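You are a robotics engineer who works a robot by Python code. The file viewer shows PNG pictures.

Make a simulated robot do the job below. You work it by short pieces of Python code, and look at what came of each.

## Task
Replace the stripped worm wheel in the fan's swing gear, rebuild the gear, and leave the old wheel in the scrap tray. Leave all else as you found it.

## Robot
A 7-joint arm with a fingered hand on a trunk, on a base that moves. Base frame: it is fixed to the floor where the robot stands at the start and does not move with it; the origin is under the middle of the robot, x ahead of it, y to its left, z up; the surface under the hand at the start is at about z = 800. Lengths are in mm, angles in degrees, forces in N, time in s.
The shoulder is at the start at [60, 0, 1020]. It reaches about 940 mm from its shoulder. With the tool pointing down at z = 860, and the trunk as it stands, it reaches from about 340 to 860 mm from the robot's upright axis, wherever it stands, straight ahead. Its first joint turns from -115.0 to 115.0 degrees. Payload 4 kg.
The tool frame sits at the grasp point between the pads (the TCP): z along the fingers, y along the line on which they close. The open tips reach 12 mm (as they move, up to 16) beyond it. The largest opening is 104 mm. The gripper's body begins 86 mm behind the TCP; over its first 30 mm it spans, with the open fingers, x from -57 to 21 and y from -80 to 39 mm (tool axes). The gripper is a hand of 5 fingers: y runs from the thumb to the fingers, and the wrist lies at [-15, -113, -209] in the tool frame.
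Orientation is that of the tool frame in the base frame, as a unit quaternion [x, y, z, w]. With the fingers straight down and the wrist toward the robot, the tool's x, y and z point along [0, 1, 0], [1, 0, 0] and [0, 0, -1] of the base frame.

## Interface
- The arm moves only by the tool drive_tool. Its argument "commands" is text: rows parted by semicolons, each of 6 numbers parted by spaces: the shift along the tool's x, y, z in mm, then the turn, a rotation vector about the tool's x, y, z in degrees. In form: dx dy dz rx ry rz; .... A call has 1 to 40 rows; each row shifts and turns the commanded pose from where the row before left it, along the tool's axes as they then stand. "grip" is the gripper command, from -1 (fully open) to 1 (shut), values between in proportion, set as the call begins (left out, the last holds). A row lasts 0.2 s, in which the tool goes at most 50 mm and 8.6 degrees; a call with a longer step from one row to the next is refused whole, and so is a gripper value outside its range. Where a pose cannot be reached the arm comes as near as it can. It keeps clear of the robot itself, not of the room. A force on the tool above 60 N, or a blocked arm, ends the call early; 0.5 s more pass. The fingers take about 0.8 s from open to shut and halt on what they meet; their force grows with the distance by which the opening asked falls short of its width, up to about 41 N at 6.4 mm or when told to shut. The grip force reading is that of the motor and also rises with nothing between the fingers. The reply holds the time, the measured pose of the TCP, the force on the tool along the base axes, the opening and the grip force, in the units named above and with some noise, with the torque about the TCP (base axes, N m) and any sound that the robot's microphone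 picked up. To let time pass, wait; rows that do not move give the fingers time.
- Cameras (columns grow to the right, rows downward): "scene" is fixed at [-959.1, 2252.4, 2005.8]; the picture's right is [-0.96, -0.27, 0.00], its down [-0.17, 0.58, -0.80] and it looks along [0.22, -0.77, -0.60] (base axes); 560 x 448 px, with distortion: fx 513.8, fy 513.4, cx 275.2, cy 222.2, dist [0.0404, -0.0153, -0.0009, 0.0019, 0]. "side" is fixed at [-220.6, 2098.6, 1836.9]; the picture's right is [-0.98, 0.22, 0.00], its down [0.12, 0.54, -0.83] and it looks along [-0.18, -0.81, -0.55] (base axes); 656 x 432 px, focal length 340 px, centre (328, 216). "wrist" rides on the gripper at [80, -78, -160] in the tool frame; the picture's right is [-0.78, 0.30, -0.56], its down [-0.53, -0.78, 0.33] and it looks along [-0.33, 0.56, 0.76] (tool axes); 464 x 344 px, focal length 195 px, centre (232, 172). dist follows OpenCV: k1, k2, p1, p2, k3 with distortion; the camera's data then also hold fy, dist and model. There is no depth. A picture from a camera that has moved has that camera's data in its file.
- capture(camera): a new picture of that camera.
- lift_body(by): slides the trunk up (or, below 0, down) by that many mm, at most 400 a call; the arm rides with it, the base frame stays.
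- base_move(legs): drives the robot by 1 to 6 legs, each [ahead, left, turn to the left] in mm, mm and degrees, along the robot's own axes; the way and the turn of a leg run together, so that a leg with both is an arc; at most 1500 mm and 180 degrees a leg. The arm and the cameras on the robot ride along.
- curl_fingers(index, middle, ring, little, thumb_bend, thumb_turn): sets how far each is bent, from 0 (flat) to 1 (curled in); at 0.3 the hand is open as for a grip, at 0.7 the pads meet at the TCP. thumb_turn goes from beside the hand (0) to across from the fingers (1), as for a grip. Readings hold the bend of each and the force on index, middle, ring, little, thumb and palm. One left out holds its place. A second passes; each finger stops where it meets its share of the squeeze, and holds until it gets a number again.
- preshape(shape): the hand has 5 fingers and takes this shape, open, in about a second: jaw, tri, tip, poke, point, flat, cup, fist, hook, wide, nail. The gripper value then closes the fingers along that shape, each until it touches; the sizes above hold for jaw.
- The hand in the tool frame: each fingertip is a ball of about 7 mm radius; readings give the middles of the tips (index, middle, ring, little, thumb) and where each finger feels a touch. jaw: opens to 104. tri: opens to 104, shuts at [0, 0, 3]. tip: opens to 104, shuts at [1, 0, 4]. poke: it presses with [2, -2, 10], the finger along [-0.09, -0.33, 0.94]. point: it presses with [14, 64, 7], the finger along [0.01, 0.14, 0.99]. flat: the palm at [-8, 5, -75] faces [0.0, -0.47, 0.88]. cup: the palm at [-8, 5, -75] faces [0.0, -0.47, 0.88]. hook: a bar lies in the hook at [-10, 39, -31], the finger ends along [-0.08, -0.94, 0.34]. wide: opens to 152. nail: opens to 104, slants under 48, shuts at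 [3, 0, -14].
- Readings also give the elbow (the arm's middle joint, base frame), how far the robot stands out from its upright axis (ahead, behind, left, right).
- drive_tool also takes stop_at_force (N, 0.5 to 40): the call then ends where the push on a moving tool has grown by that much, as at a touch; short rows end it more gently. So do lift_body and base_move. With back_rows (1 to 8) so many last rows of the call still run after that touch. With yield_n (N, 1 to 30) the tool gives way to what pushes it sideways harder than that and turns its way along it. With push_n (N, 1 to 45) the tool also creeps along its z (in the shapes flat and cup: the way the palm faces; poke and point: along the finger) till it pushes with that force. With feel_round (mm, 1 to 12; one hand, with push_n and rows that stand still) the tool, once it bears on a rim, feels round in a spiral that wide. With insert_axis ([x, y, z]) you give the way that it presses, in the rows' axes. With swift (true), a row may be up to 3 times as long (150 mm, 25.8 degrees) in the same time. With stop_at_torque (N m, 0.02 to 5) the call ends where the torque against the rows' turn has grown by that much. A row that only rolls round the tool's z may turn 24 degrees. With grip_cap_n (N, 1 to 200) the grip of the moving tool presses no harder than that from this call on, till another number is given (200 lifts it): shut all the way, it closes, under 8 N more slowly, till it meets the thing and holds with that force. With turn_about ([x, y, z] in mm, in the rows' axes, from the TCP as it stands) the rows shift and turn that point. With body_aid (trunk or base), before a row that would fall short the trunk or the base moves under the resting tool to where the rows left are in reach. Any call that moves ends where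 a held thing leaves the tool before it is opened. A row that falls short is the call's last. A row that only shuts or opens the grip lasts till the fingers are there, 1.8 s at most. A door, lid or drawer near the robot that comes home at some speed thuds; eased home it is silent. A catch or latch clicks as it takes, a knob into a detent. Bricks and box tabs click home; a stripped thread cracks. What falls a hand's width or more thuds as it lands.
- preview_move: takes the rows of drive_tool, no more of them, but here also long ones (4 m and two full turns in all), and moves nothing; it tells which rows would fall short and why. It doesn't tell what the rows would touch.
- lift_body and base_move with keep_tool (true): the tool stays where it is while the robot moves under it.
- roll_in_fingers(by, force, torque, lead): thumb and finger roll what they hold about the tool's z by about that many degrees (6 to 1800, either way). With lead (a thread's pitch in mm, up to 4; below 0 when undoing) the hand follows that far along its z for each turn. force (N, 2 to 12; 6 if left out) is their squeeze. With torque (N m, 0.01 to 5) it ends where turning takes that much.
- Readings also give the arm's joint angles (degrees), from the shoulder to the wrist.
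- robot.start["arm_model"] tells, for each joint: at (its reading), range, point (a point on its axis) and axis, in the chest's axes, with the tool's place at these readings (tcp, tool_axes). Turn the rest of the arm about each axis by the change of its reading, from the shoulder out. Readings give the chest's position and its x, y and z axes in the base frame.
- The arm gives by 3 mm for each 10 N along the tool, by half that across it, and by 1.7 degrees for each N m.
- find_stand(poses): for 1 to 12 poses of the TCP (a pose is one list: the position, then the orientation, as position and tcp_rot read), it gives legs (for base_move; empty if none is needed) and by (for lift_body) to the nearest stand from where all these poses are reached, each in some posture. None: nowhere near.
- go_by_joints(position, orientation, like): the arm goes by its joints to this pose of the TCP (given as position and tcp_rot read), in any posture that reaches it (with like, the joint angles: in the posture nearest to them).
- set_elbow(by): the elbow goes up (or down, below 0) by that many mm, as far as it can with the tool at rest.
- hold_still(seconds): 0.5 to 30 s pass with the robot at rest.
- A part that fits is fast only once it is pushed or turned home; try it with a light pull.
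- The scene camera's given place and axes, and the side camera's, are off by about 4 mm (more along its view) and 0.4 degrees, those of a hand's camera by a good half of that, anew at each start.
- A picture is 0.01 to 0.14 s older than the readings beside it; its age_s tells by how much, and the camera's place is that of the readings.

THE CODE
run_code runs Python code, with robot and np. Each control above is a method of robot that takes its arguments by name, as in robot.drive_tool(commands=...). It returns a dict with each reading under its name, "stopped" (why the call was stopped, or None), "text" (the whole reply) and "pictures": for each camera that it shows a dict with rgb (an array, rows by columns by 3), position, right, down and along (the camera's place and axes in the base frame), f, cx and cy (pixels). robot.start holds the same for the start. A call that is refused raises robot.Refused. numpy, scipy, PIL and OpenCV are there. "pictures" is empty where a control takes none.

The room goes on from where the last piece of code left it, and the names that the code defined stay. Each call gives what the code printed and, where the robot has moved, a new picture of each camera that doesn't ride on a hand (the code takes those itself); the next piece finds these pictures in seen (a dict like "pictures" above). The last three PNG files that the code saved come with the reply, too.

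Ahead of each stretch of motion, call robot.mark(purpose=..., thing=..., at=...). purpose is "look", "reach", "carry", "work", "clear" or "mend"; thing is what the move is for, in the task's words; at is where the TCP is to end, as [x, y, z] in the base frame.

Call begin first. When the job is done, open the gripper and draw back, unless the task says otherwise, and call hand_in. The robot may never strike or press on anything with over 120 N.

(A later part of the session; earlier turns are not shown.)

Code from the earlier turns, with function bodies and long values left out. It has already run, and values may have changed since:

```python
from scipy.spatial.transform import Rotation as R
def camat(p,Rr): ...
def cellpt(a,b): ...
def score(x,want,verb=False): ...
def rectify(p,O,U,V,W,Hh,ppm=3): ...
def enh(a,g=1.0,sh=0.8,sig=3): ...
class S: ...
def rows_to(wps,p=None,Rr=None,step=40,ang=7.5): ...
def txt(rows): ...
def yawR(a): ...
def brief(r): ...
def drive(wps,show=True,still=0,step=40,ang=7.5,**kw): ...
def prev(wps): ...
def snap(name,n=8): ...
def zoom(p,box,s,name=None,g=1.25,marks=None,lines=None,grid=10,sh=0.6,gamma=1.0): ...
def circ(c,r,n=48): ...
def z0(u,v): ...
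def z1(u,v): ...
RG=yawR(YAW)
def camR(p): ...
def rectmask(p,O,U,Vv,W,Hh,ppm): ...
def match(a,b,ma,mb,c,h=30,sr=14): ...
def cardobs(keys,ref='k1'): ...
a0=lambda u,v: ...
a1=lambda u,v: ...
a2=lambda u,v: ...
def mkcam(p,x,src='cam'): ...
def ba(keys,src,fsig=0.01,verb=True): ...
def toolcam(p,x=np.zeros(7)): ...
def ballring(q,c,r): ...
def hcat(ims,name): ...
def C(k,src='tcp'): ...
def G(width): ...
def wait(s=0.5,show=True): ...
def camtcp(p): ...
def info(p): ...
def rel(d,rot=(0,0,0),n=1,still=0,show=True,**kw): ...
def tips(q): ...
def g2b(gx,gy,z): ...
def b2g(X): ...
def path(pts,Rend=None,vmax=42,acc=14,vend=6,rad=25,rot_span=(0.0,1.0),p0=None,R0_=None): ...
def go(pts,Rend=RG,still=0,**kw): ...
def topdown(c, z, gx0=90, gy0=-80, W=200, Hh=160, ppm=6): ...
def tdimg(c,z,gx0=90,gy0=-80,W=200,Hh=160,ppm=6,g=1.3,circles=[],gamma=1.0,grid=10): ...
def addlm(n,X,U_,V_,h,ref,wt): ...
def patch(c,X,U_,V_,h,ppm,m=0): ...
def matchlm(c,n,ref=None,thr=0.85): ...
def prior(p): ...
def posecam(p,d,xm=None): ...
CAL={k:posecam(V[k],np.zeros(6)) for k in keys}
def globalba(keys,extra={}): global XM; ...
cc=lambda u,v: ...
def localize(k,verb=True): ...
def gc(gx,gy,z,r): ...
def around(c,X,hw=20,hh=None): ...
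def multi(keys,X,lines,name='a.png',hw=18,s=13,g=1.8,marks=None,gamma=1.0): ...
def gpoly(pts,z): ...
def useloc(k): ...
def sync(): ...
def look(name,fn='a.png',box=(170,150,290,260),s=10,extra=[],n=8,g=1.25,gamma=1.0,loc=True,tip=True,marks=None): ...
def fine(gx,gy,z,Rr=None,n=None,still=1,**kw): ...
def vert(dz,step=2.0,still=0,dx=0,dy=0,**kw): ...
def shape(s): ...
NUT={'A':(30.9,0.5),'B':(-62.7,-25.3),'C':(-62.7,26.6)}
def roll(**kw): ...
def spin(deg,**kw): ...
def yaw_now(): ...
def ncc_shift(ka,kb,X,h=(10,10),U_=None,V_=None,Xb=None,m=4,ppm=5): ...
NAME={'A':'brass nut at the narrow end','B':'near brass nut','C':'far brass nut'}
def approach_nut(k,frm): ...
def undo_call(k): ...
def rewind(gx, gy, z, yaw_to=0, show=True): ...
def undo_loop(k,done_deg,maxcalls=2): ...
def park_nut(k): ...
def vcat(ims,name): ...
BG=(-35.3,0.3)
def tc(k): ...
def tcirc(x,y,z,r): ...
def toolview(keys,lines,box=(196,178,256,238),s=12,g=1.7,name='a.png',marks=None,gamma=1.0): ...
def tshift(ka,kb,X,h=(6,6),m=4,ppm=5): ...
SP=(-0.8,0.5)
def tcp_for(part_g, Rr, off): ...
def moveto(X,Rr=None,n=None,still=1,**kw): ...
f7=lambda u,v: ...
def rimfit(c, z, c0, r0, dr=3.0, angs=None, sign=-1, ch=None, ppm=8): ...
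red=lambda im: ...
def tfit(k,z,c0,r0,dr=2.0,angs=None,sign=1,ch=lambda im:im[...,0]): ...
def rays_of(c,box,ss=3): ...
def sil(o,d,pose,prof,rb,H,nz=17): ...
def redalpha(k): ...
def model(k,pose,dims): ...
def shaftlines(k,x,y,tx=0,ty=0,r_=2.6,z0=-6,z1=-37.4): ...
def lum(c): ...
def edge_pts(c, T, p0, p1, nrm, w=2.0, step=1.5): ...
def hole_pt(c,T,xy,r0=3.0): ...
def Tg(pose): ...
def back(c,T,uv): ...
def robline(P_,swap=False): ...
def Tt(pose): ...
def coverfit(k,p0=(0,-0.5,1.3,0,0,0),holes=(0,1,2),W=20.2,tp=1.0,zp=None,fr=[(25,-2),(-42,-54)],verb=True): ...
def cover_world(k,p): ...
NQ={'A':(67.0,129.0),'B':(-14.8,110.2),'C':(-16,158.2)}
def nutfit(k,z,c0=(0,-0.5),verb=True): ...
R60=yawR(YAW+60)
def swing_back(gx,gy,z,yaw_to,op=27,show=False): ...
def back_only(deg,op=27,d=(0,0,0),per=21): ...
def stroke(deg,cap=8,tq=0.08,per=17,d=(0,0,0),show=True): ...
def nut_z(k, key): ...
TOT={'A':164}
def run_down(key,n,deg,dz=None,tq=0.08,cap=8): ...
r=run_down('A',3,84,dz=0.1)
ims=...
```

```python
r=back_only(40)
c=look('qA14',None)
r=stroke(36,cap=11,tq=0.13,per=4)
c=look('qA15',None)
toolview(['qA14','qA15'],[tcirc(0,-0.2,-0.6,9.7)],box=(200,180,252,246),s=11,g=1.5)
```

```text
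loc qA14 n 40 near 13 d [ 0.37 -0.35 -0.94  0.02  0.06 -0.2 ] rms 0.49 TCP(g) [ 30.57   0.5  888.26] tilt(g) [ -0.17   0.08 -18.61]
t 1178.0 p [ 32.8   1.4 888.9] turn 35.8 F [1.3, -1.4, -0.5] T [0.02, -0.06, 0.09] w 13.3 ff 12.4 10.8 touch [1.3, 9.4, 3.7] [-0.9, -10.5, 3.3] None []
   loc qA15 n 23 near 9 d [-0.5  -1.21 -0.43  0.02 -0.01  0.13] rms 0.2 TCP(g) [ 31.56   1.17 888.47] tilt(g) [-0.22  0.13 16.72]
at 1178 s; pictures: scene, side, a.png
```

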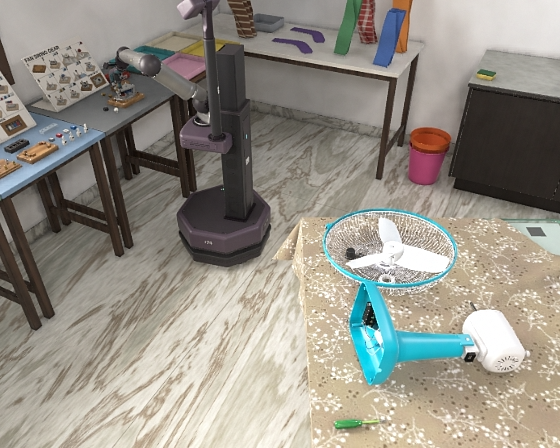

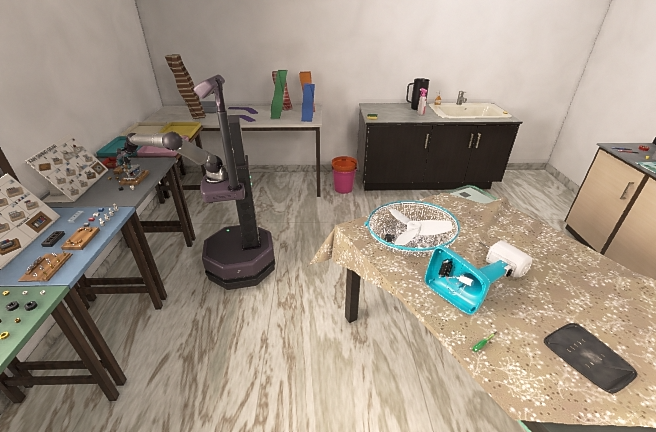

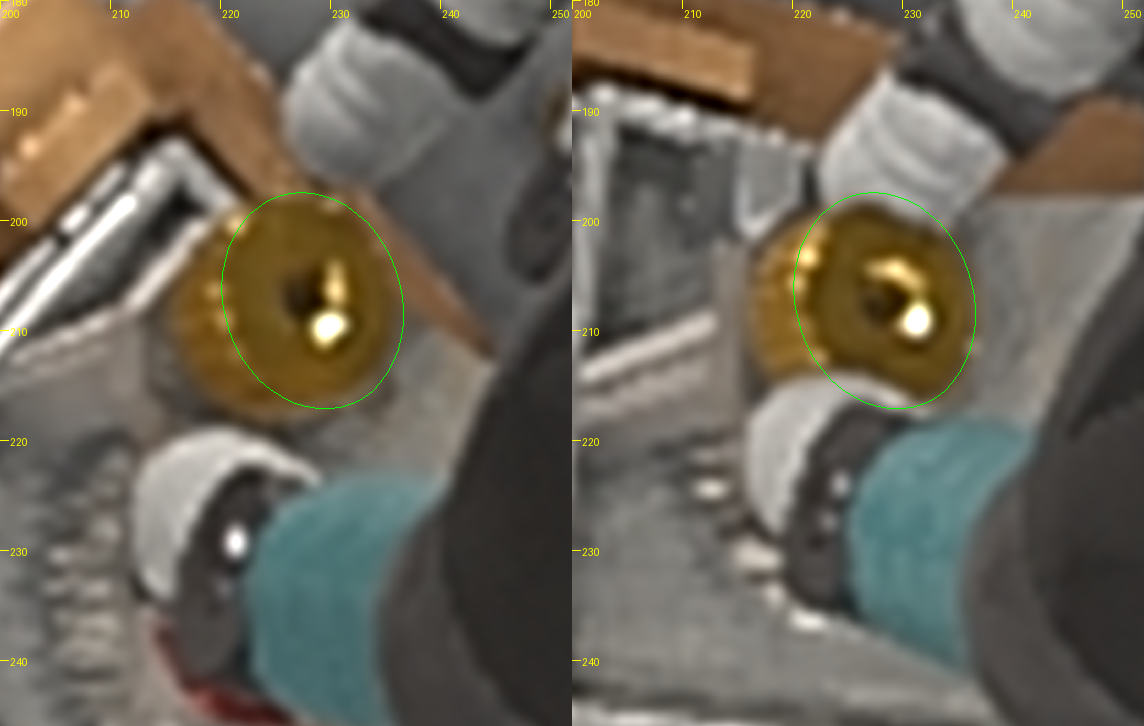

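```python
def tq_mean(n=6):
    ts=[];
    for i in range(n):
        r=robot.hold_still(seconds=0.5);S.r=r;ts.append(r['wrist_torque'])
    ts=np.array(ts);print('Tz',ts[:,2],'mean',ts.mean(0).round(3),'ff',r['finger forces'],'tips',r['fingertips'][0],r['fingertips'][4],r.get('touch'))
    return ts[:,2].mean()
tq_mean(6)
print(S.r['text'])
```

```text
Tz [0.08 0.1  0.16 0.1  0.15 0.13] mean [ 0.02 -0.01  0.12] ff [11.5, 0.0, 0.0, 0.1, 10.5, 0.1] tips [-0.1, 13.0, 4.0] [0.5, -14.7, 3.0] [[0.1, 9.1, 3.6], None, None, None, [0.3, -10.0, 3.4]]
t: 1181.1
position: [593.8, -64.4, 889.0]
tcp_rot: [0.855, 0.518, 0.002, 0.001]
contact_force: [-0.6, -1.7, -0.6]
mean force: [0.7, -1.3, -0.24]
wrist_torque: [0.0, 0.0, 0.13]
width: 12.6
gripper_force: 10.6
shape: tip
bend: [0.64, 1.0, 1.0, 1.0, 0.64, 1.0]
finger forces: [11.5, 0.0, 0.0, 0.1, 10.5, 0.1]
fingertips: [[-0.1, 13.0, 4.0], [-9.0, -2.1, -59.2], [-25.2, -4.0, -66.3], [-37.0, -5.8, -71.6], [0.5, -14.7, 3.0]]
touch: [[0.1, 9.1, 3.6], -, -, -, [0.3, -10.0, 3.4]]
joint angles: [-51.0, 46.4, -84.8, 96.8, -122.0, -45.5, 161.9]
elbow: [217.1, 195.4, 1146.9]
trunk travel left (down, up): [-489.0, 501.0]
robot x, y, heading: [-1.5, -2.2, -0.3]
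stands out: [636.0, 276.0, 282.0, 276.0]
chest position: [2.4, 0.9, 908.4]
chest axes: [[1.0, 0.0, -0.0015], [0.0, 1.0, -0.0009], [0.0015, 0.0009, 1.0]]
at 1181 s; pictures: scene, side
```

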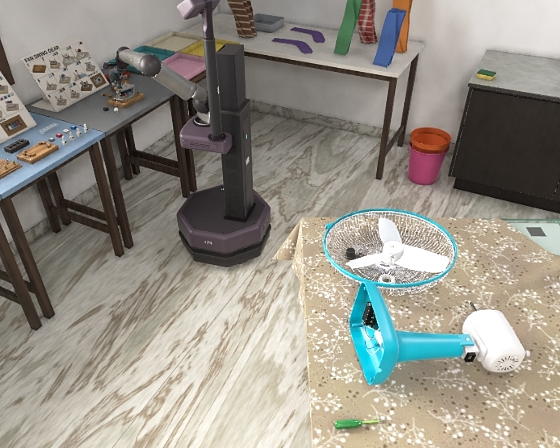

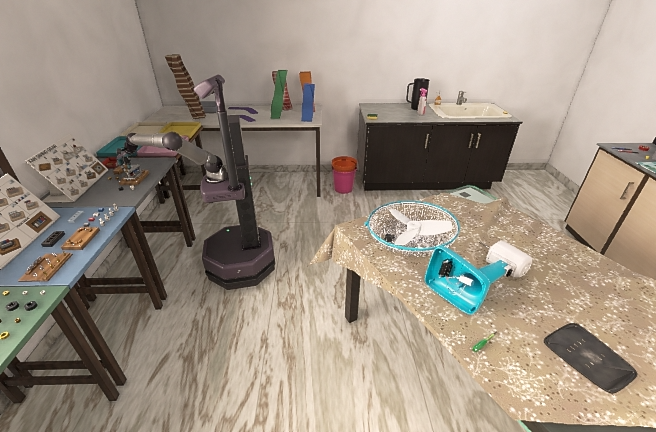

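```python
robot.mark(purpose='clear',thing=NAME['A'],at=g2b(*NUT['A'],915).round(1).tolist())
rel([0,0,0],still=0,grip=G(29),show=False)
NQ['B']=(-14.4,110.7)
robot.mark(purpose='reach',thing=NAME['B'],at=g2b(*NQ['B'],813.6).round(1).tolist())
r=go([g2b(*NUT['A'],930),g2b(*NQ['B'],905),g2b(*NQ['B'],829)],RG,rad=30,vend=4,still=1,rot_span=(0.1,0.7))
c=look('qB0','b.png',box=(195,180,255,240),s=12,g=1.5,extra=[gc(*NQ['B'],814.5,9.7)])
print(ncc_shift('pB1','qB0',g2b(*NQ['B'],814.5),(10,10)))
```

```text
t 1184.7 p [ 692.  -133.4  829.2] rot [  0.16   0.16 -11.2 ] F [-0.3, 0.3, -0.1] T [-0.05, -0.03, -0.01] w 29.7 gf 0.0 ff [0.0, 0.1, 0.0, 0.1, 0.0, 0.0] stop: None
    ["joints allow a turn about the tool's z of: [20.0, -90.0]"]
   loc qB0 n 15 near 3 d [-1.16  0.4   0.2  -0.03 -0.06 -0.  ] rms 0.35 TCP(g) [-16.35 109.48 829.4 ] tilt(g) [0.1  0.23 0.5 ]
[-0.4   0.56  0.53]
at 1185 s; pictures: scene, side, b.png
```

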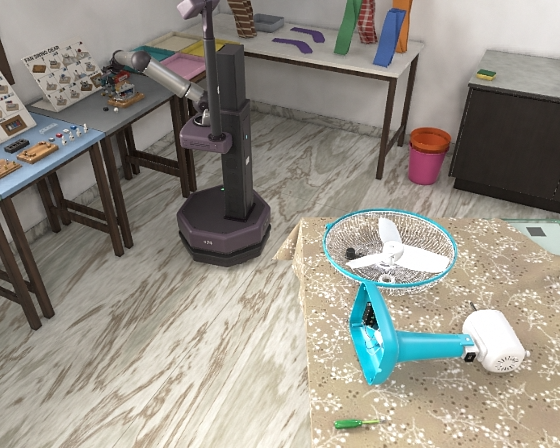

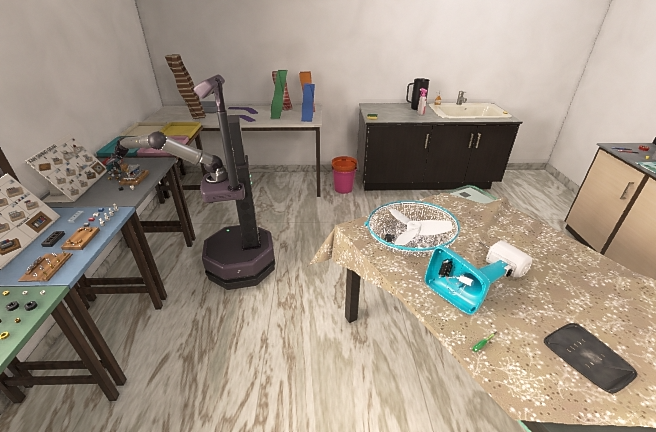

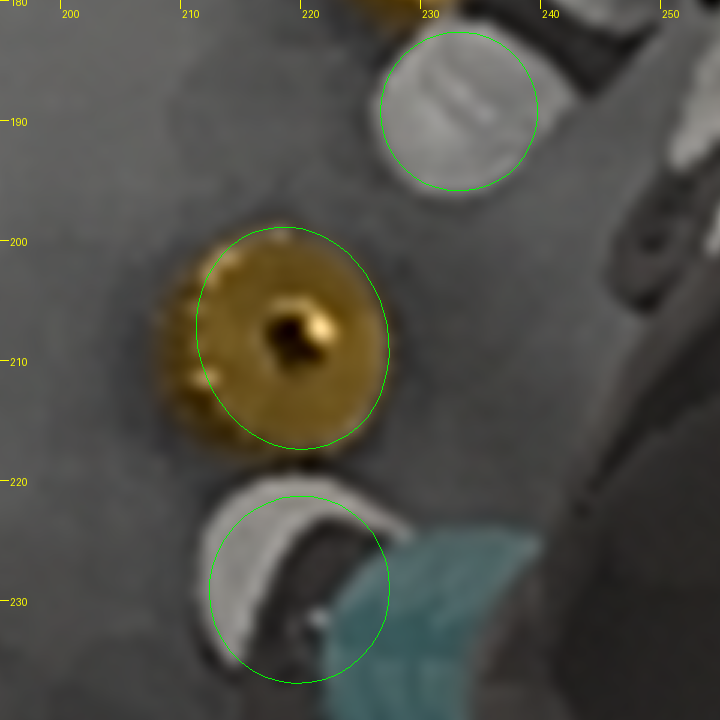

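```python
print(tshift('qA0','qB0',[1.2,1.2,15],h=(9,9)))
fine(-15.2,110.3,813.8,RG,n=4,stop_at_force=3)
c=look('qB1',None)
print(tshift('n8','qB1',[0.6,-0.3,-0.6],h=(8,8)),tshift('qA1','qB1',[0.6,-0.3,-0.6],h=(8,8)))
toolview(['qA1','qB1'],[tcirc(0.2,-0.5,-0.6,9.7)],box=(208,188,244,228),s=14,g=1.5)
```

```text
[ 0.14 -0.07  0.88]
t 1186.0 p [ 692.3 -131.8  814.5] rot [  0.16   0.16 -10.71] F [-0.5, -0.2, 0.4] T [0.01, 0.01, 0.01] w 29.7 gf 0.1 ff [0.0, 0.0, 0.0, 0.1, 0.0, 0.0] stop: None
    ["joints allow a turn about the tool's z of: [20.0, -90.0]"]
   loc qB1 n 14 near 3 d [ 0.09 -0.02 -1.29 -0.01 -0.03  0.03] rms 0.38 TCP(g) [-14.91 110.78 813.21] tilt(g) [0.14 0.15 0.04]
[-0.57  2.16  0.48] [-0.69  1.03  0.64]
at 1186 s; pictures: scene, side, a.png
```

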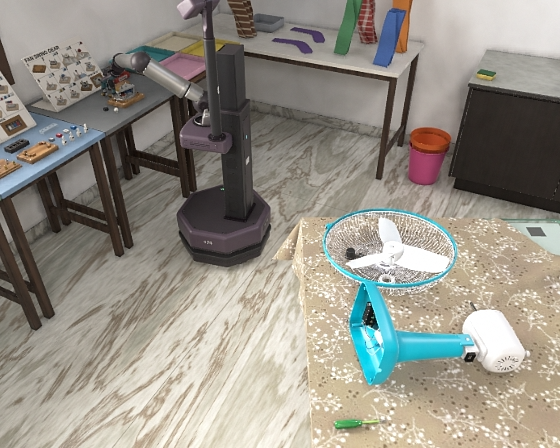

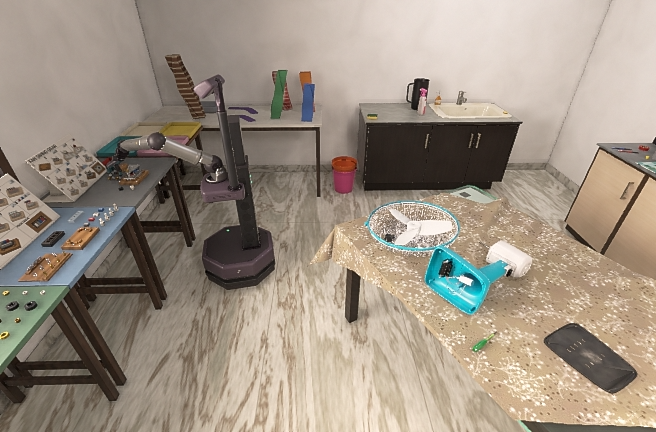

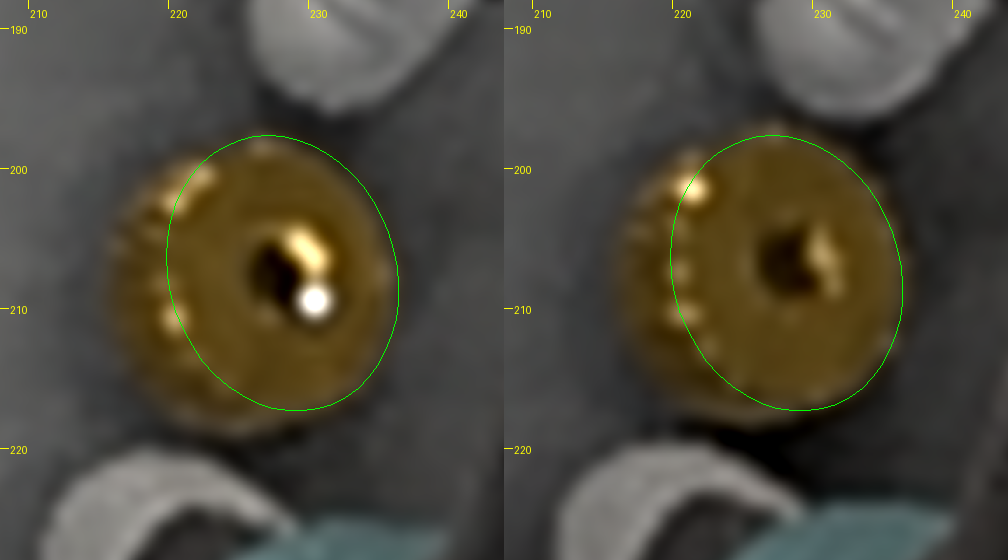

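```python
r=rel([0,0,0],still=2,grip=1,grip_cap_n=5)
c=look('qB2',None)
assert 12<r['width']<19
OFFN=np.array([0.3,-1.0,0])
robot.mark(purpose='carry',thing=NAME['B'],at=g2b(*NUT['B'],892).round(1).tolist())
sync();g0=b2g(S.p)
r=go([g2b(g0[0],g0[1],918),tcp_for((*NUT['B'],932),R60,OFFN),tcp_for((*NUT['B'],909),R60,OFFN)],R60,rad=30,vmax=36,acc=12,vend=4,rot_span=(0.15,0.85),still=1)
c=look('qB3','b.png',box=(180,160,280,260),s=9,g=1.3,extra=[gc(*NUT['B'],885,2.5),gc(*NUT['B'],877,2.5),gc(*SP,897,2.6),gc(*BG,884,2.6)])
print('want',b2g(tcp_for((*NUT['B'],909),R60,OFFN)))
toolview(['qB1','qB2','qB3'],[tcirc(0.3,-1.0,-1.2,9.7),tcirc(0.3,-1.0,7.8,9.7),tcirc(0.3,-1.0,-1.2,3)],box=(208,188,244,228),s=14,g=1.5)
```

```text
t 1187.8 p [ 692.3 -131.5  814.2] rot [  0.24   0.24 -10.71] F [1.0, -0.3, 0.1] T [0.02, 0.04, 0.01] w 14.6 gf 5.2 ff [4.5, 0.0, 0.1, 0.1, 4.6, 0.0] stop: None
    ['mean force: [-0.2, -0.13, 0.11]', 'touch: [[-0.2, 9.3, 3.5], -, -, -, [0.0, -9.7, 2.2]]', "joints allow a turn about the tool's z of: [20.0, -90.0]"]
   tips [0.1, 13.3, 3.6] [-8.0, -4.2, -54.0] [-0.2, -15.3, 2.9]
   loc qB2 n 14 near 3 d [-0.09 -0.16 -1.59 -0.   -0.03  0.04] rms 0.37 TCP(g) [-14.79 110.58 812.61] tilt(g) [0.15 0.16 0.01]
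t 1190.9 p [ 551.1 -152.9  909.9] rot [ 0.17  0.   49.25] F [0.1, 0.2, -0.6] T [-0.01, -0.02, 0.02] w 14.6 gf 4.9 ff [4.5, 0.1, 0.1, 0.0, 4.5, 0.1] stop: None
    ['touch: [[0.2, 8.8, 4.1], -, -, -, [0.3, -11.1, 2.9]]', "joints allow a turn about the tool's z of: [100.0, -60.0]"]
   loc qB3 n 23 near 8 d [-0.62 -0.15 -0.45 -0.02  0.15 -0.08] rms 0.28 TCP(g) [-62.12 -24.72 909.45] tilt(g) [  0.02   0.24 -59.99]
want [-61.98 -24.54 909.  ]
at 1191 s; pictures: scene, side, b.png, a.png
```

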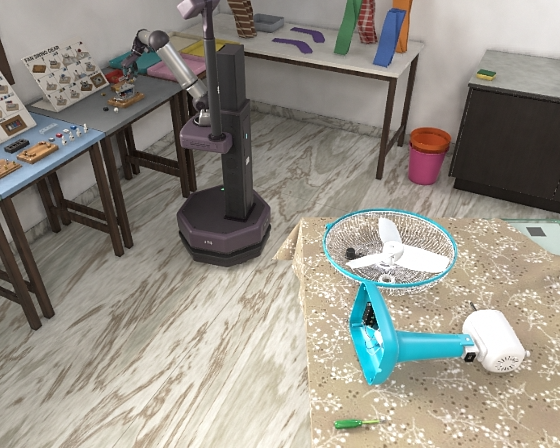

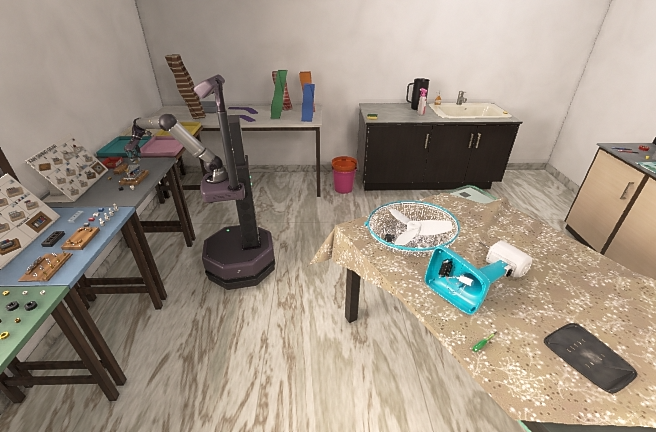

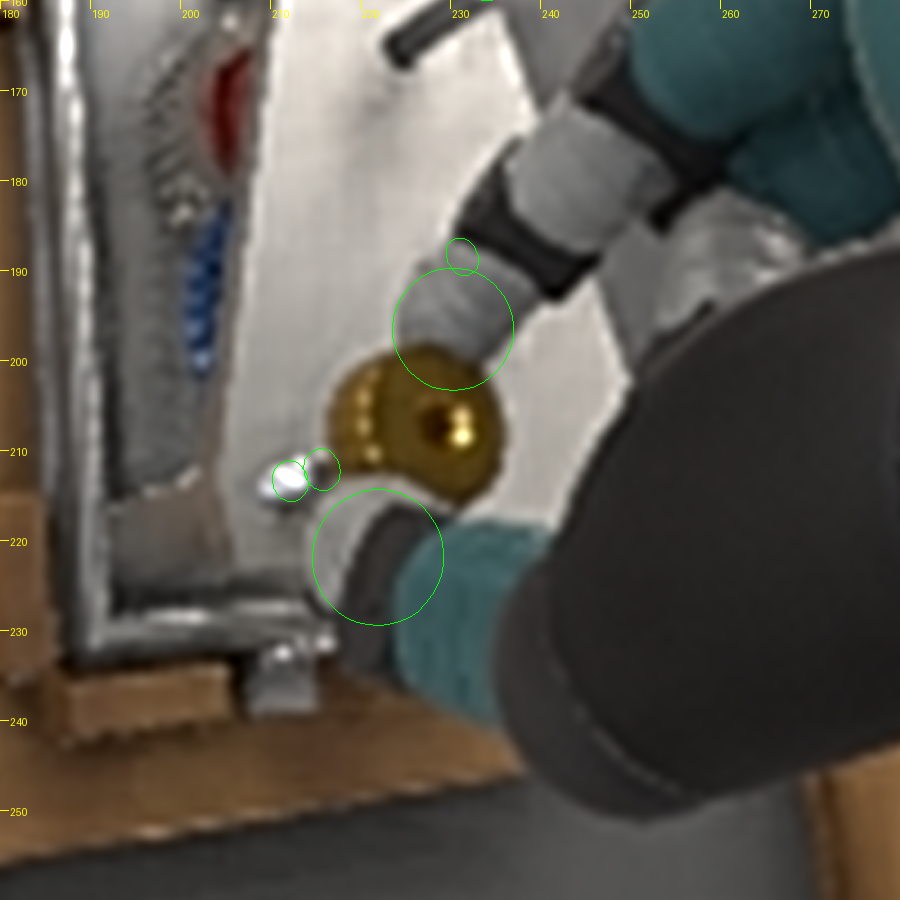

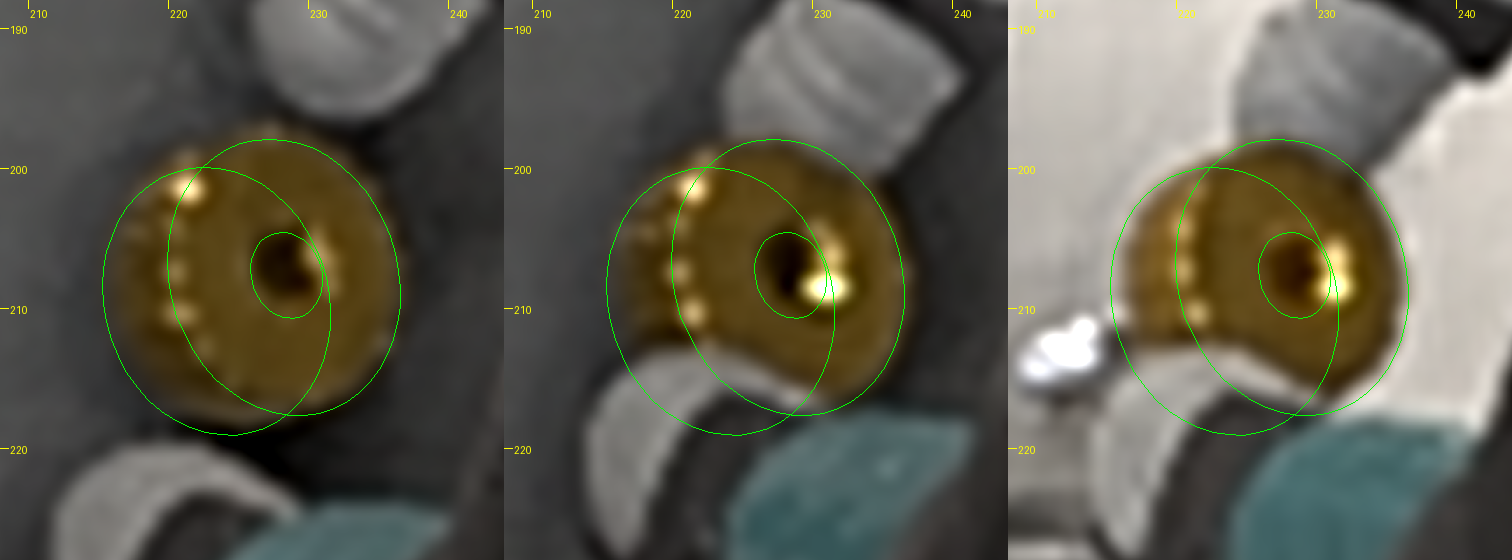

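```python
OFFN=np.array([0.1,-0.8,0])
moveto(tcp_for((*NUT['B'],899.5),R60,OFFN),R60,n=3)
c=look('qB4',None)
print('want',b2g(tcp_for((*NUT['B'],899.5),R60,OFFN)))
toolview(['qB3','qB4'],[tcirc(*OFFN[:2],-1.2,9.5),tcirc(*OFFN[:2],7.8,9.5),tcirc(*OFFN[:2],-1.2,3)],box=(208,188,244,228),s=16,g=1.5)
```

```text
t 1191.9 p [ 551.1 -152.9  899.1] rot [-0.25 -0.08 49.25] F [-0.3, 0.5, -0.2] T [-0.01, -0.01, -0.01] w 14.6 gf 5.2 ff [4.6, 0.1, 0.0, 0.1, 4.5, 0.0] stop: None
    ['touch: [[0.1, 9.2, 4.6], -, -, -, [-0.6, -9.3, 3.4]]', "joints allow a turn about the tool's z of: [100.0, -70.0]"]
   loc qB4 n 24 near 10 d [-0.5  -0.93  1.06 -0.02  0.09 -0.1 ] rms 0.3 TCP(g) [-62.86 -24.45 900.16] tilt(g) [  0.13  -0.28 -60.01]
want [-62.06 -24.81 899.5 ]
at 1192 s; pictures: scene, side, a.png
```

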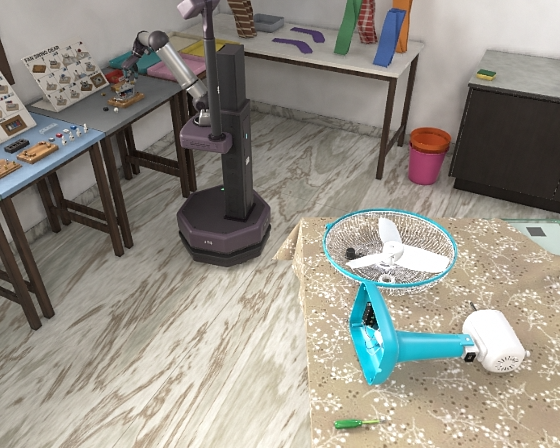

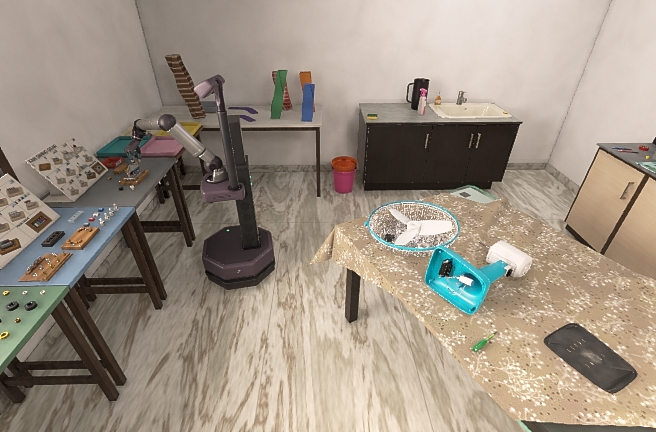

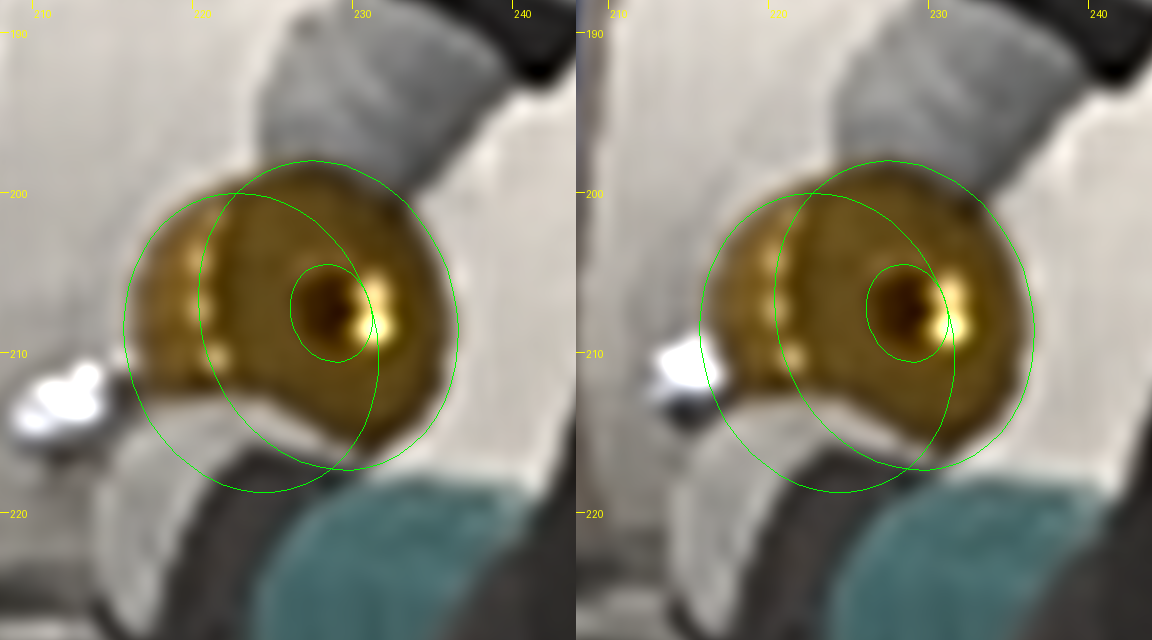

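```python
OFFN=np.array([0.1,-0.7,0])
sync();t_=b2g(tcp_for((*NUT['B'],900),R60,OFFN))
r=drive([(g2b(t_[0],t_[1],899),None,0.7),(g2b(t_[0],t_[1],888.5),None,0.7)],stop_at_force=2)
c=look('qB5',None);print('want',t_)
toolview(['qB4','qB5'],[tcirc(*OFFN[:2],-1.2,9.5),tcirc(*OFFN[:2],7.8,9.5),tcirc(*OFFN[:2],-1.2,3)],box=(208,188,244,228),s=16,g=1.5)
```

```text
t 1194.9 p [ 549.8 -152.4  892.6] rot [-0.25 -0.08 49.25] F [-2.3, -0.4, 0.0] T [-0.02, 0.0, 0.0] w 14.5 gf 4.8 ff [4.1, 0.0, 0.0, 0.0, 5.2, 0.0] stop: stopped in row 13: the force on the tool changed by as much as was asked; the commanded pose now lies on the row's line, as far along as the tool got
    ['touch: [[0.0, 8.9, 4.2], -, -, -, [1.6, -9.2, 2.3]]', "joints allow a turn about the tool's z of: [100.0, -70.0]", "stopped in row 13: the force on the tool changed by as much as was asked; the commanded pose now lies on the row's line, as far along as the tool got"]
   loc qB5 n 26 near 9 d [-0.18 -1.46  0.18 -0.04  0.15 -0.08] rms 0.27 TCP(g) [-63.08 -25.41 892.78] tilt(g) [  0.15  -0.2  -60.01]
want [-62.14 -24.86 900.  ]
at 1195 s; pictures: scene, side, a.png
```

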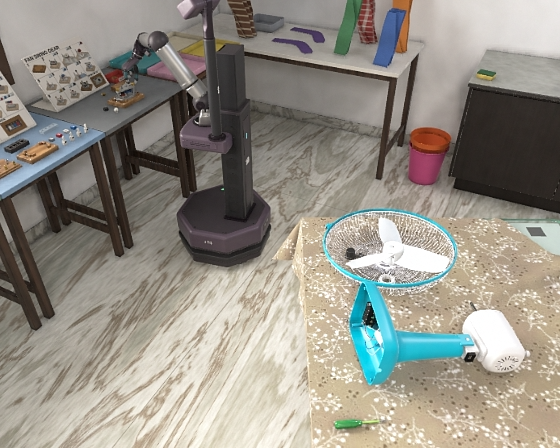

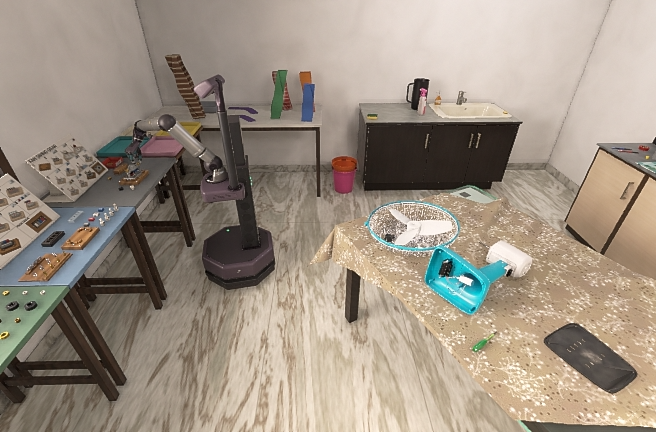

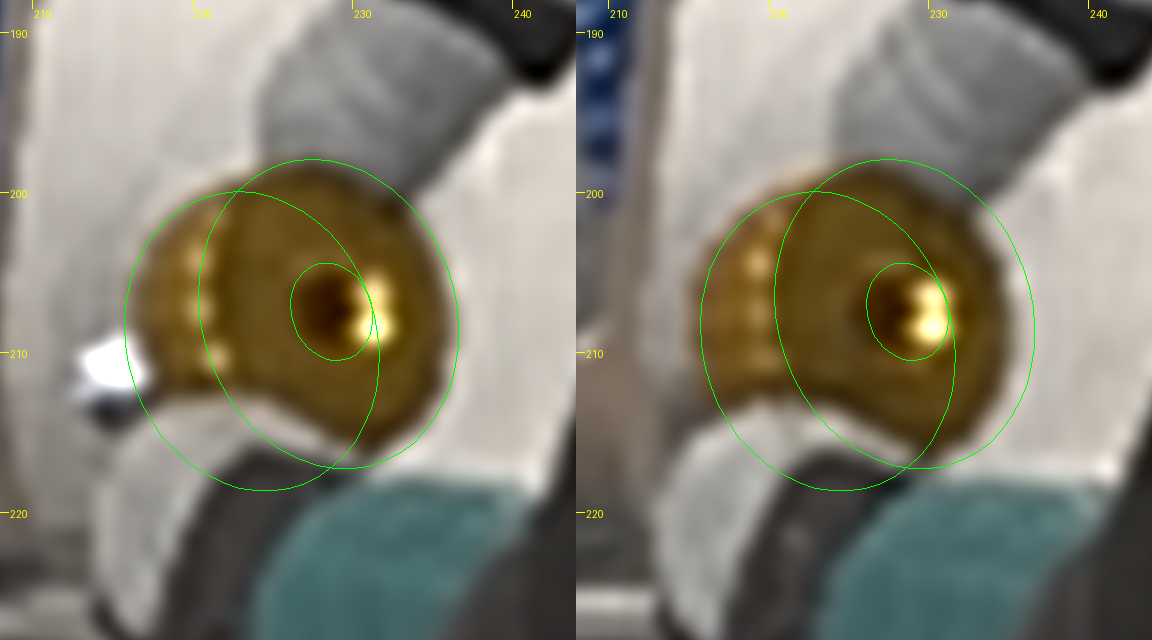

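```python
robot.mark(purpose='work',thing=NAME['B'],at=g2b(*NUT['B'],888.6).round(1).tolist())
r=rel([0,0,0],rot=(0,0,84),n=10,push_n=2,turn_about=[0.7,-0.7,0])
c=look('qB6',None)
TOT['B']=84
sync();prev([(S.p,RG*R.from_euler('z',-100,degrees=True))])
toolview(['qB5','qB6'],[tcirc(*OFFN[:2],-1.2,9.5),tcirc(*OFFN[:2],7.8,9.5),tcirc(*OFFN[:2],-1.2,3)],box=(200,180,252,236),s=12,g=1.5)
```

```text
t 1197.6 p [ 551.  -152.8  892.5] rot [  0.    -0.33 -34.31] F [0.2, -0.6, 1.9] T [-0.01, 0.0, 0.01] w 14.7 gf 4.7 ff [5.2, 0.0, 0.1, 0.0, 5.0, 0.0] stop: None
    ['touch: [[0.0, 8.9, 3.9], -, -, -, [0.1, -9.5, 2.5]]', "joints allow a turn about the tool's z of: [10.0, -150.0]"]
   tips [0.1, 13.3, 3.6] [-8.2, -2.9, -57.7] [-1.3, -15.8, 2.8]
   loc qB6 n 19 near 16 d [-0.79 -0.14 -0.62 -0.01  0.01  0.03] rms 0.32 TCP(g) [-62.06 -25.   891.88] tilt(g) [-0.3   0.09 23.62]
every row is in reach
fingertips at the last pose, as now bent (base frame): [[550.0, -140.0, 886.0], [558.0, -157.0, 947.0], [575.0, -159.0, 954.0], [587.0, -160.0, 959.0], [551.0, -170.0, 887.0]]
at 1198 s; pictures: scene, side, a.png
```

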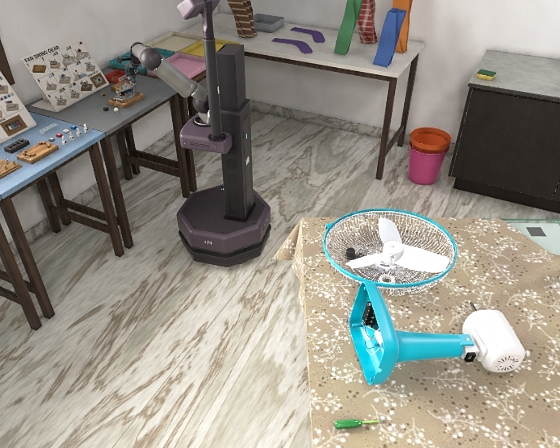

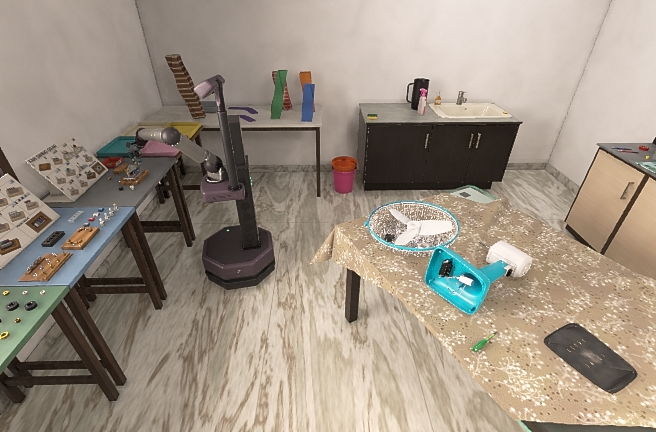

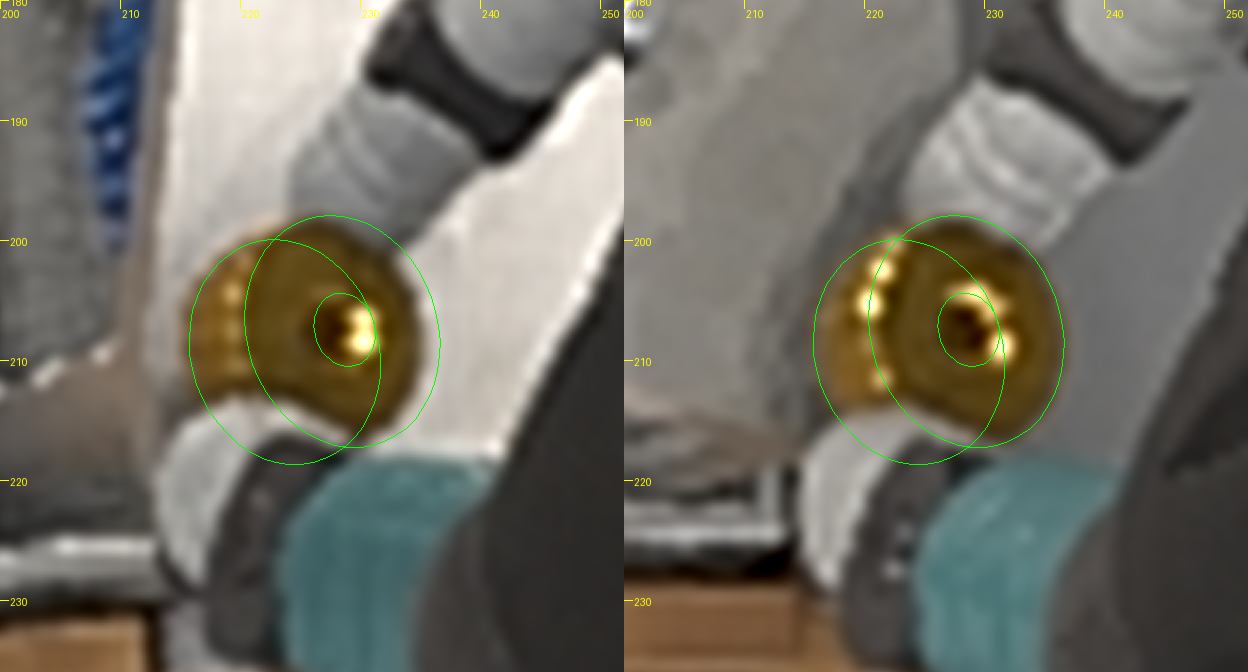

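```python
r=swing_back(-62.6,-25.2,891.5,-100,show=True)
c=look('qB7',None,loc=False)
ov=[tcirc(0,-0.2,-0.6,9.7),tcirc(0,-0.2,8.4,9.7),tcirc(0,-0.2,-0.6,3)]
toolview(['qA9','qB7'],ov,box=(200,180,252,246),s=11,g=1.5)
```

```text
t 1200.6 p [ 549.3 -154.2  891.1] rot [-0.27 -0.09 88.85] F [-0.3, -0.5, -1.2] T [-0.01, -0.02, -0.01] w 26.8 gf 0.0 ff [0.0, 0.0, 0.0, 0.0, 0.0, 0.0] stop: None
    ["joints allow a turn about the tool's z of: [140.0, -30.0]"]
at 1201 s; pictures: scene, side, a.png
```

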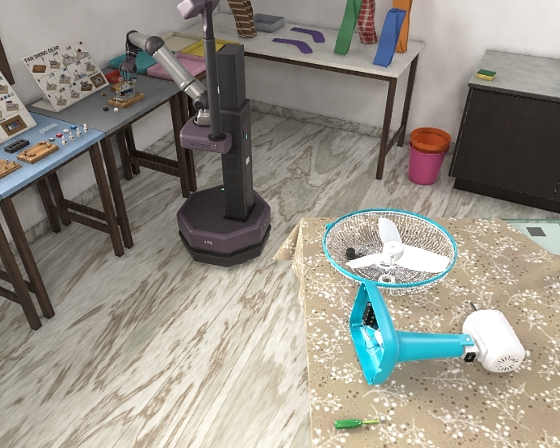

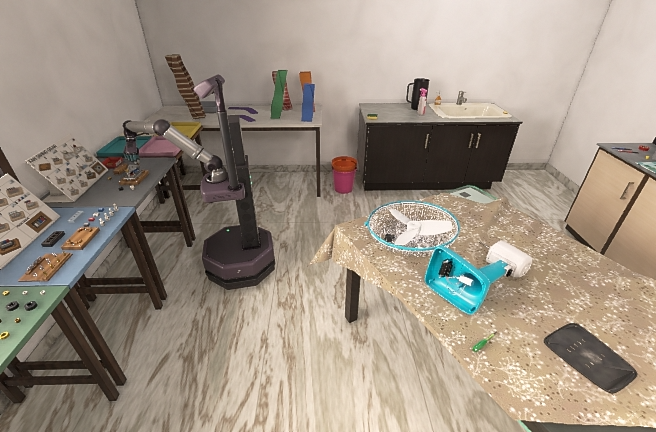

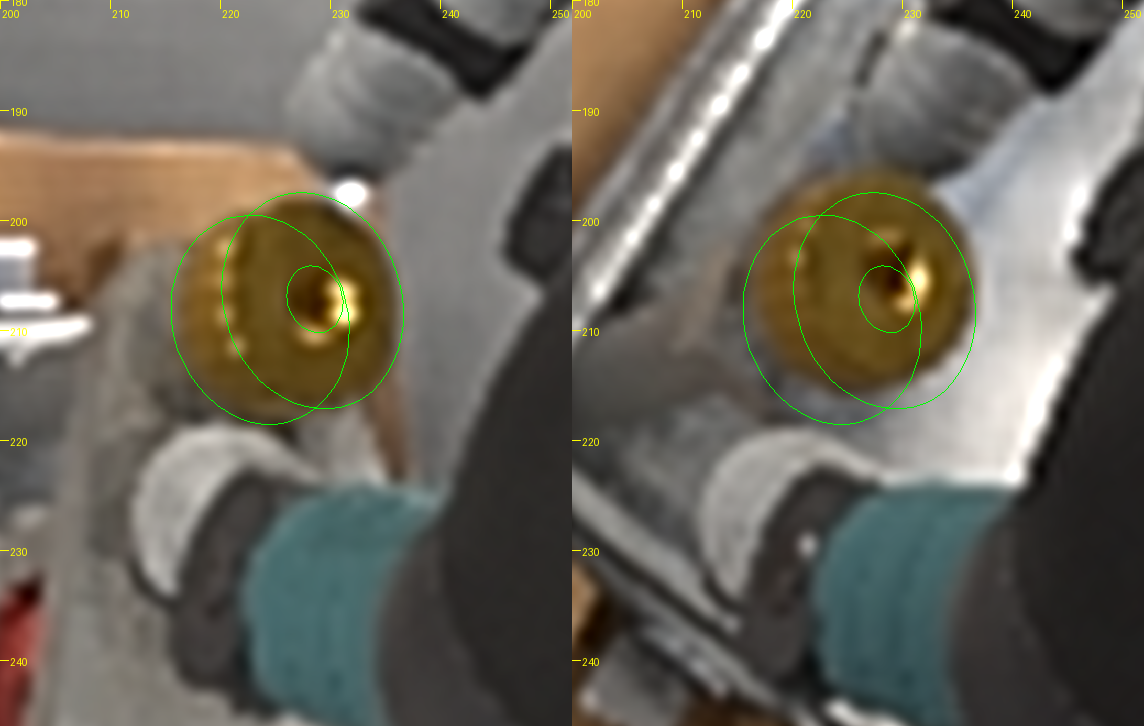

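```python
r=stroke(124,d=(0.4,1.3,0))
c=look('qB8',None)
TOT['B']+=124
if not r['stopped']:
    back_only(124,d=(0,0,0.25))
    r=run_down('B',3,124)
c=look('qB9',None,loc=False);print(TOT)
toolview(['qB8','qB9'],ov,box=(200,180,252,246),s=11,g=1.5)
```

```text
t 1203.3 p [-62.  -25.7 889.4] turn 123.9 F [0.4, -2.3, 0.4] T [0.01, -0.01, -0.01] w 13.6 ff 9.1 7.3 touch [0.4, 9.9, 4.4] [0.0, -8.7, 2.2] None []
   loc qB8 n 18 near 16 d [-0.64 -0.77  0.13 -0.02 -0.04  0.09] rms 0.35 TCP(g) [-62.84 -26.23 889.53] tilt(g) [-0.13 -0.28 24.25]
t 1209.1 p [-63.5 -27.  889.6] turn 124.3 F [2.8, -2.0, 0.5] T [0.03, -0.05, 0.06] w 13.3 ff 8.7 5.6 touch [0.9, 9.4, 5.3] [0.1, -10.5, 3.3] None []
t 1215.2 p [-62.1 -26.  889.6] turn 124.2 F [1.7, -1.0, 0.0] T [-0.03, -0.01, 0.06] w 15.3 ff 7.3 5.0 touch [-0.6, 10.0, 3.3] [0.3, -9.2, 2.1] None []
t 1220.6 p [-62.9 -26.5 888.7] turn 123.9 F [-0.6, -1.6, 0.3] T [0.05, -0.01, 0.02] w 13.2 ff 8.3 6.9 touch [1.2, 10.1, 3.7] [-0.7, -9.9, 3.3] None []
{'A': 1676, 'B': 580}
at 1223 s; pictures: scene, side, a.png
```

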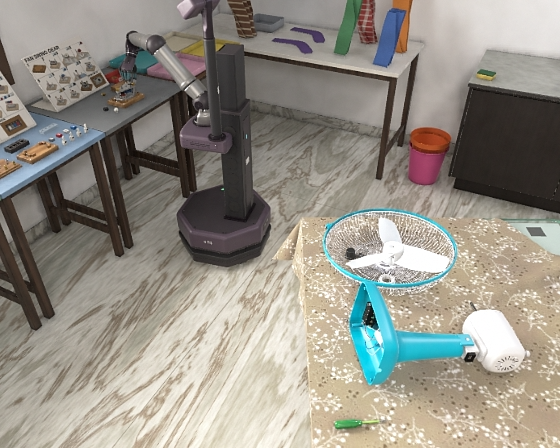

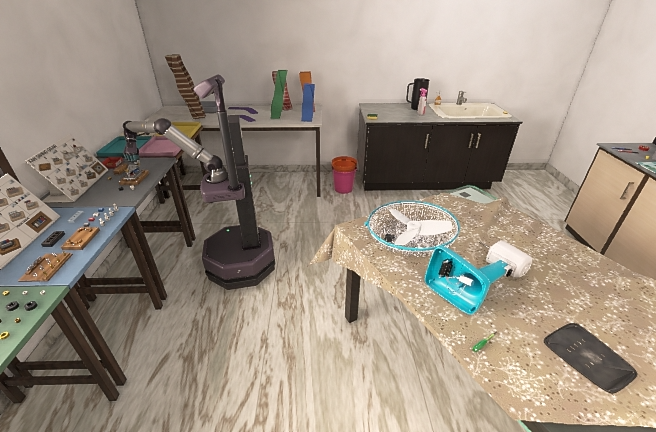

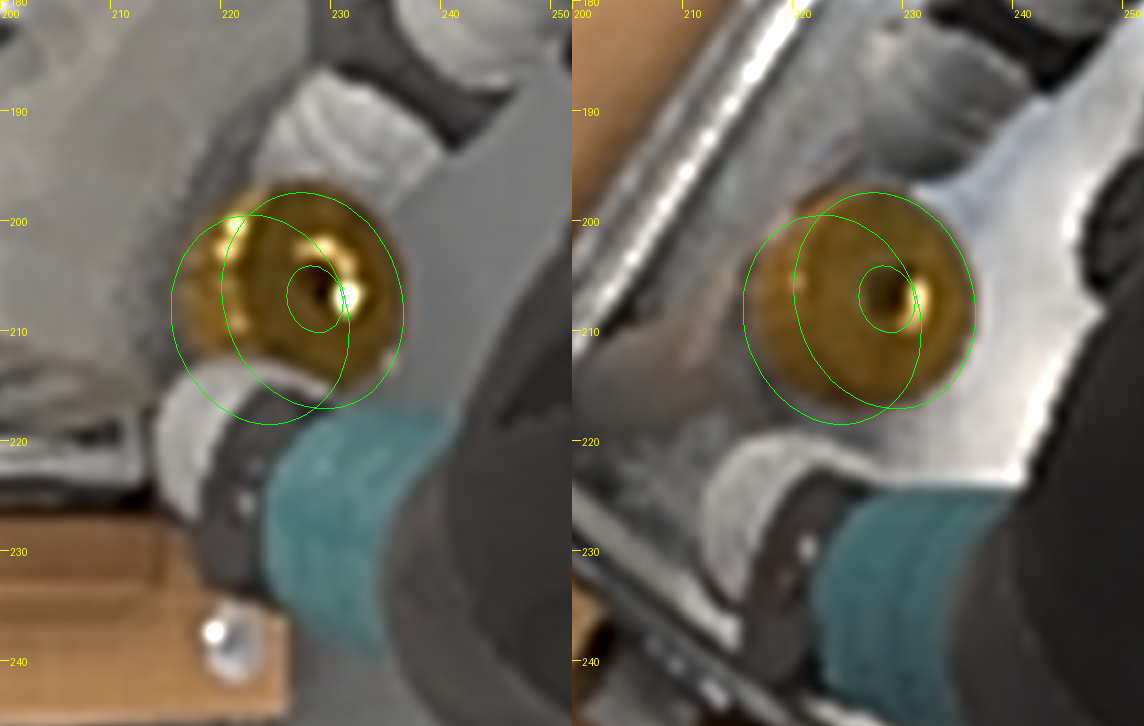

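```python
r=stroke(124,d=(-0.6,0,-0.3))
if not r['stopped']:
    TOT['B']+=124;back_only(124)
    r=run_down('B',6,124,dz=0.0)
c=look('qB10',None,loc=bool(r['stopped']) and yaw_now()>-65);print(TOT)
toolview(['qB9','qB10'],ov,box=(200,180,252,246),s=11,g=1.5)
```

```text
t 1226.6 p [-63.2 -26.3 888.7] turn 123.9 F [1.3, -1.4, 0.3] T [-0.02, -0.03, -0.01] w 15.4 ff 8.0 5.9 touch [1.1, 9.5, 3.7] [-0.2, -9.2, 2.9] None []
t 1232.6 p [-63.4 -25.1 889.8] turn 124.0 F [2.0, -2.7, 0.5] T [-0.03, 0.02, 0.02] w 15.5 ff 8.5 6.0 touch [1.0, 9.0, 4.9] [0.4, -9.7, 2.7] None []
t 1238.3 p [-63.2 -26.7 888.8] turn 124.4 F [-2.9, -2.1, 0.3] T [0.02, 0.04, 0.01] w 15.4 ff 5.9 6.9 touch [0.9, 10.2, 4.7] [-0.5, -9.8, 2.7] None []
t 1244.1 p [-64.  -26.9 888.7] turn 123.8 F [0.0, -2.0, -0.2] T [0.01, 0.0, 0.02] w 15.1 ff 7.2 6.4 touch [1.2, 8.3, 4.0] [-1.2, -9.6, 2.1] None []
t 1250.3 p [-64. -26. 889.] turn 123.9 F [2.5, -2.9, -0.6] T [-0.01, 0.0, 0.04] w 16.1 ff 8.6 6.1 touch [1.2, 9.0, 3.9] [-0.4, -9.5, 1.6] None []
t 1256.1 p [-62.7 -25.4 888.7] turn 124.0 F [0.2, -1.2, 0.4] T [0.0, -0.03, 0.0] w 13.9 ff 7.1 6.7 touch [0.6, 9.9, 3.8] [-0.8, -9.5, 3.3] None []
t 1261.9 p [-62.7 -24.9 888.7] turn 124.2 F [1.4, 0.4, -0.9] T [-0.01, -0.01, 0.02] w 13.3 ff 7.6 5.7 touch [-0.3, 11.1, 4.1] [-0.7, -10.0, 3.0] None []
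{'A': 1676, 'B': 1448}
at 1265 s; pictures: scene, side, a.png
```

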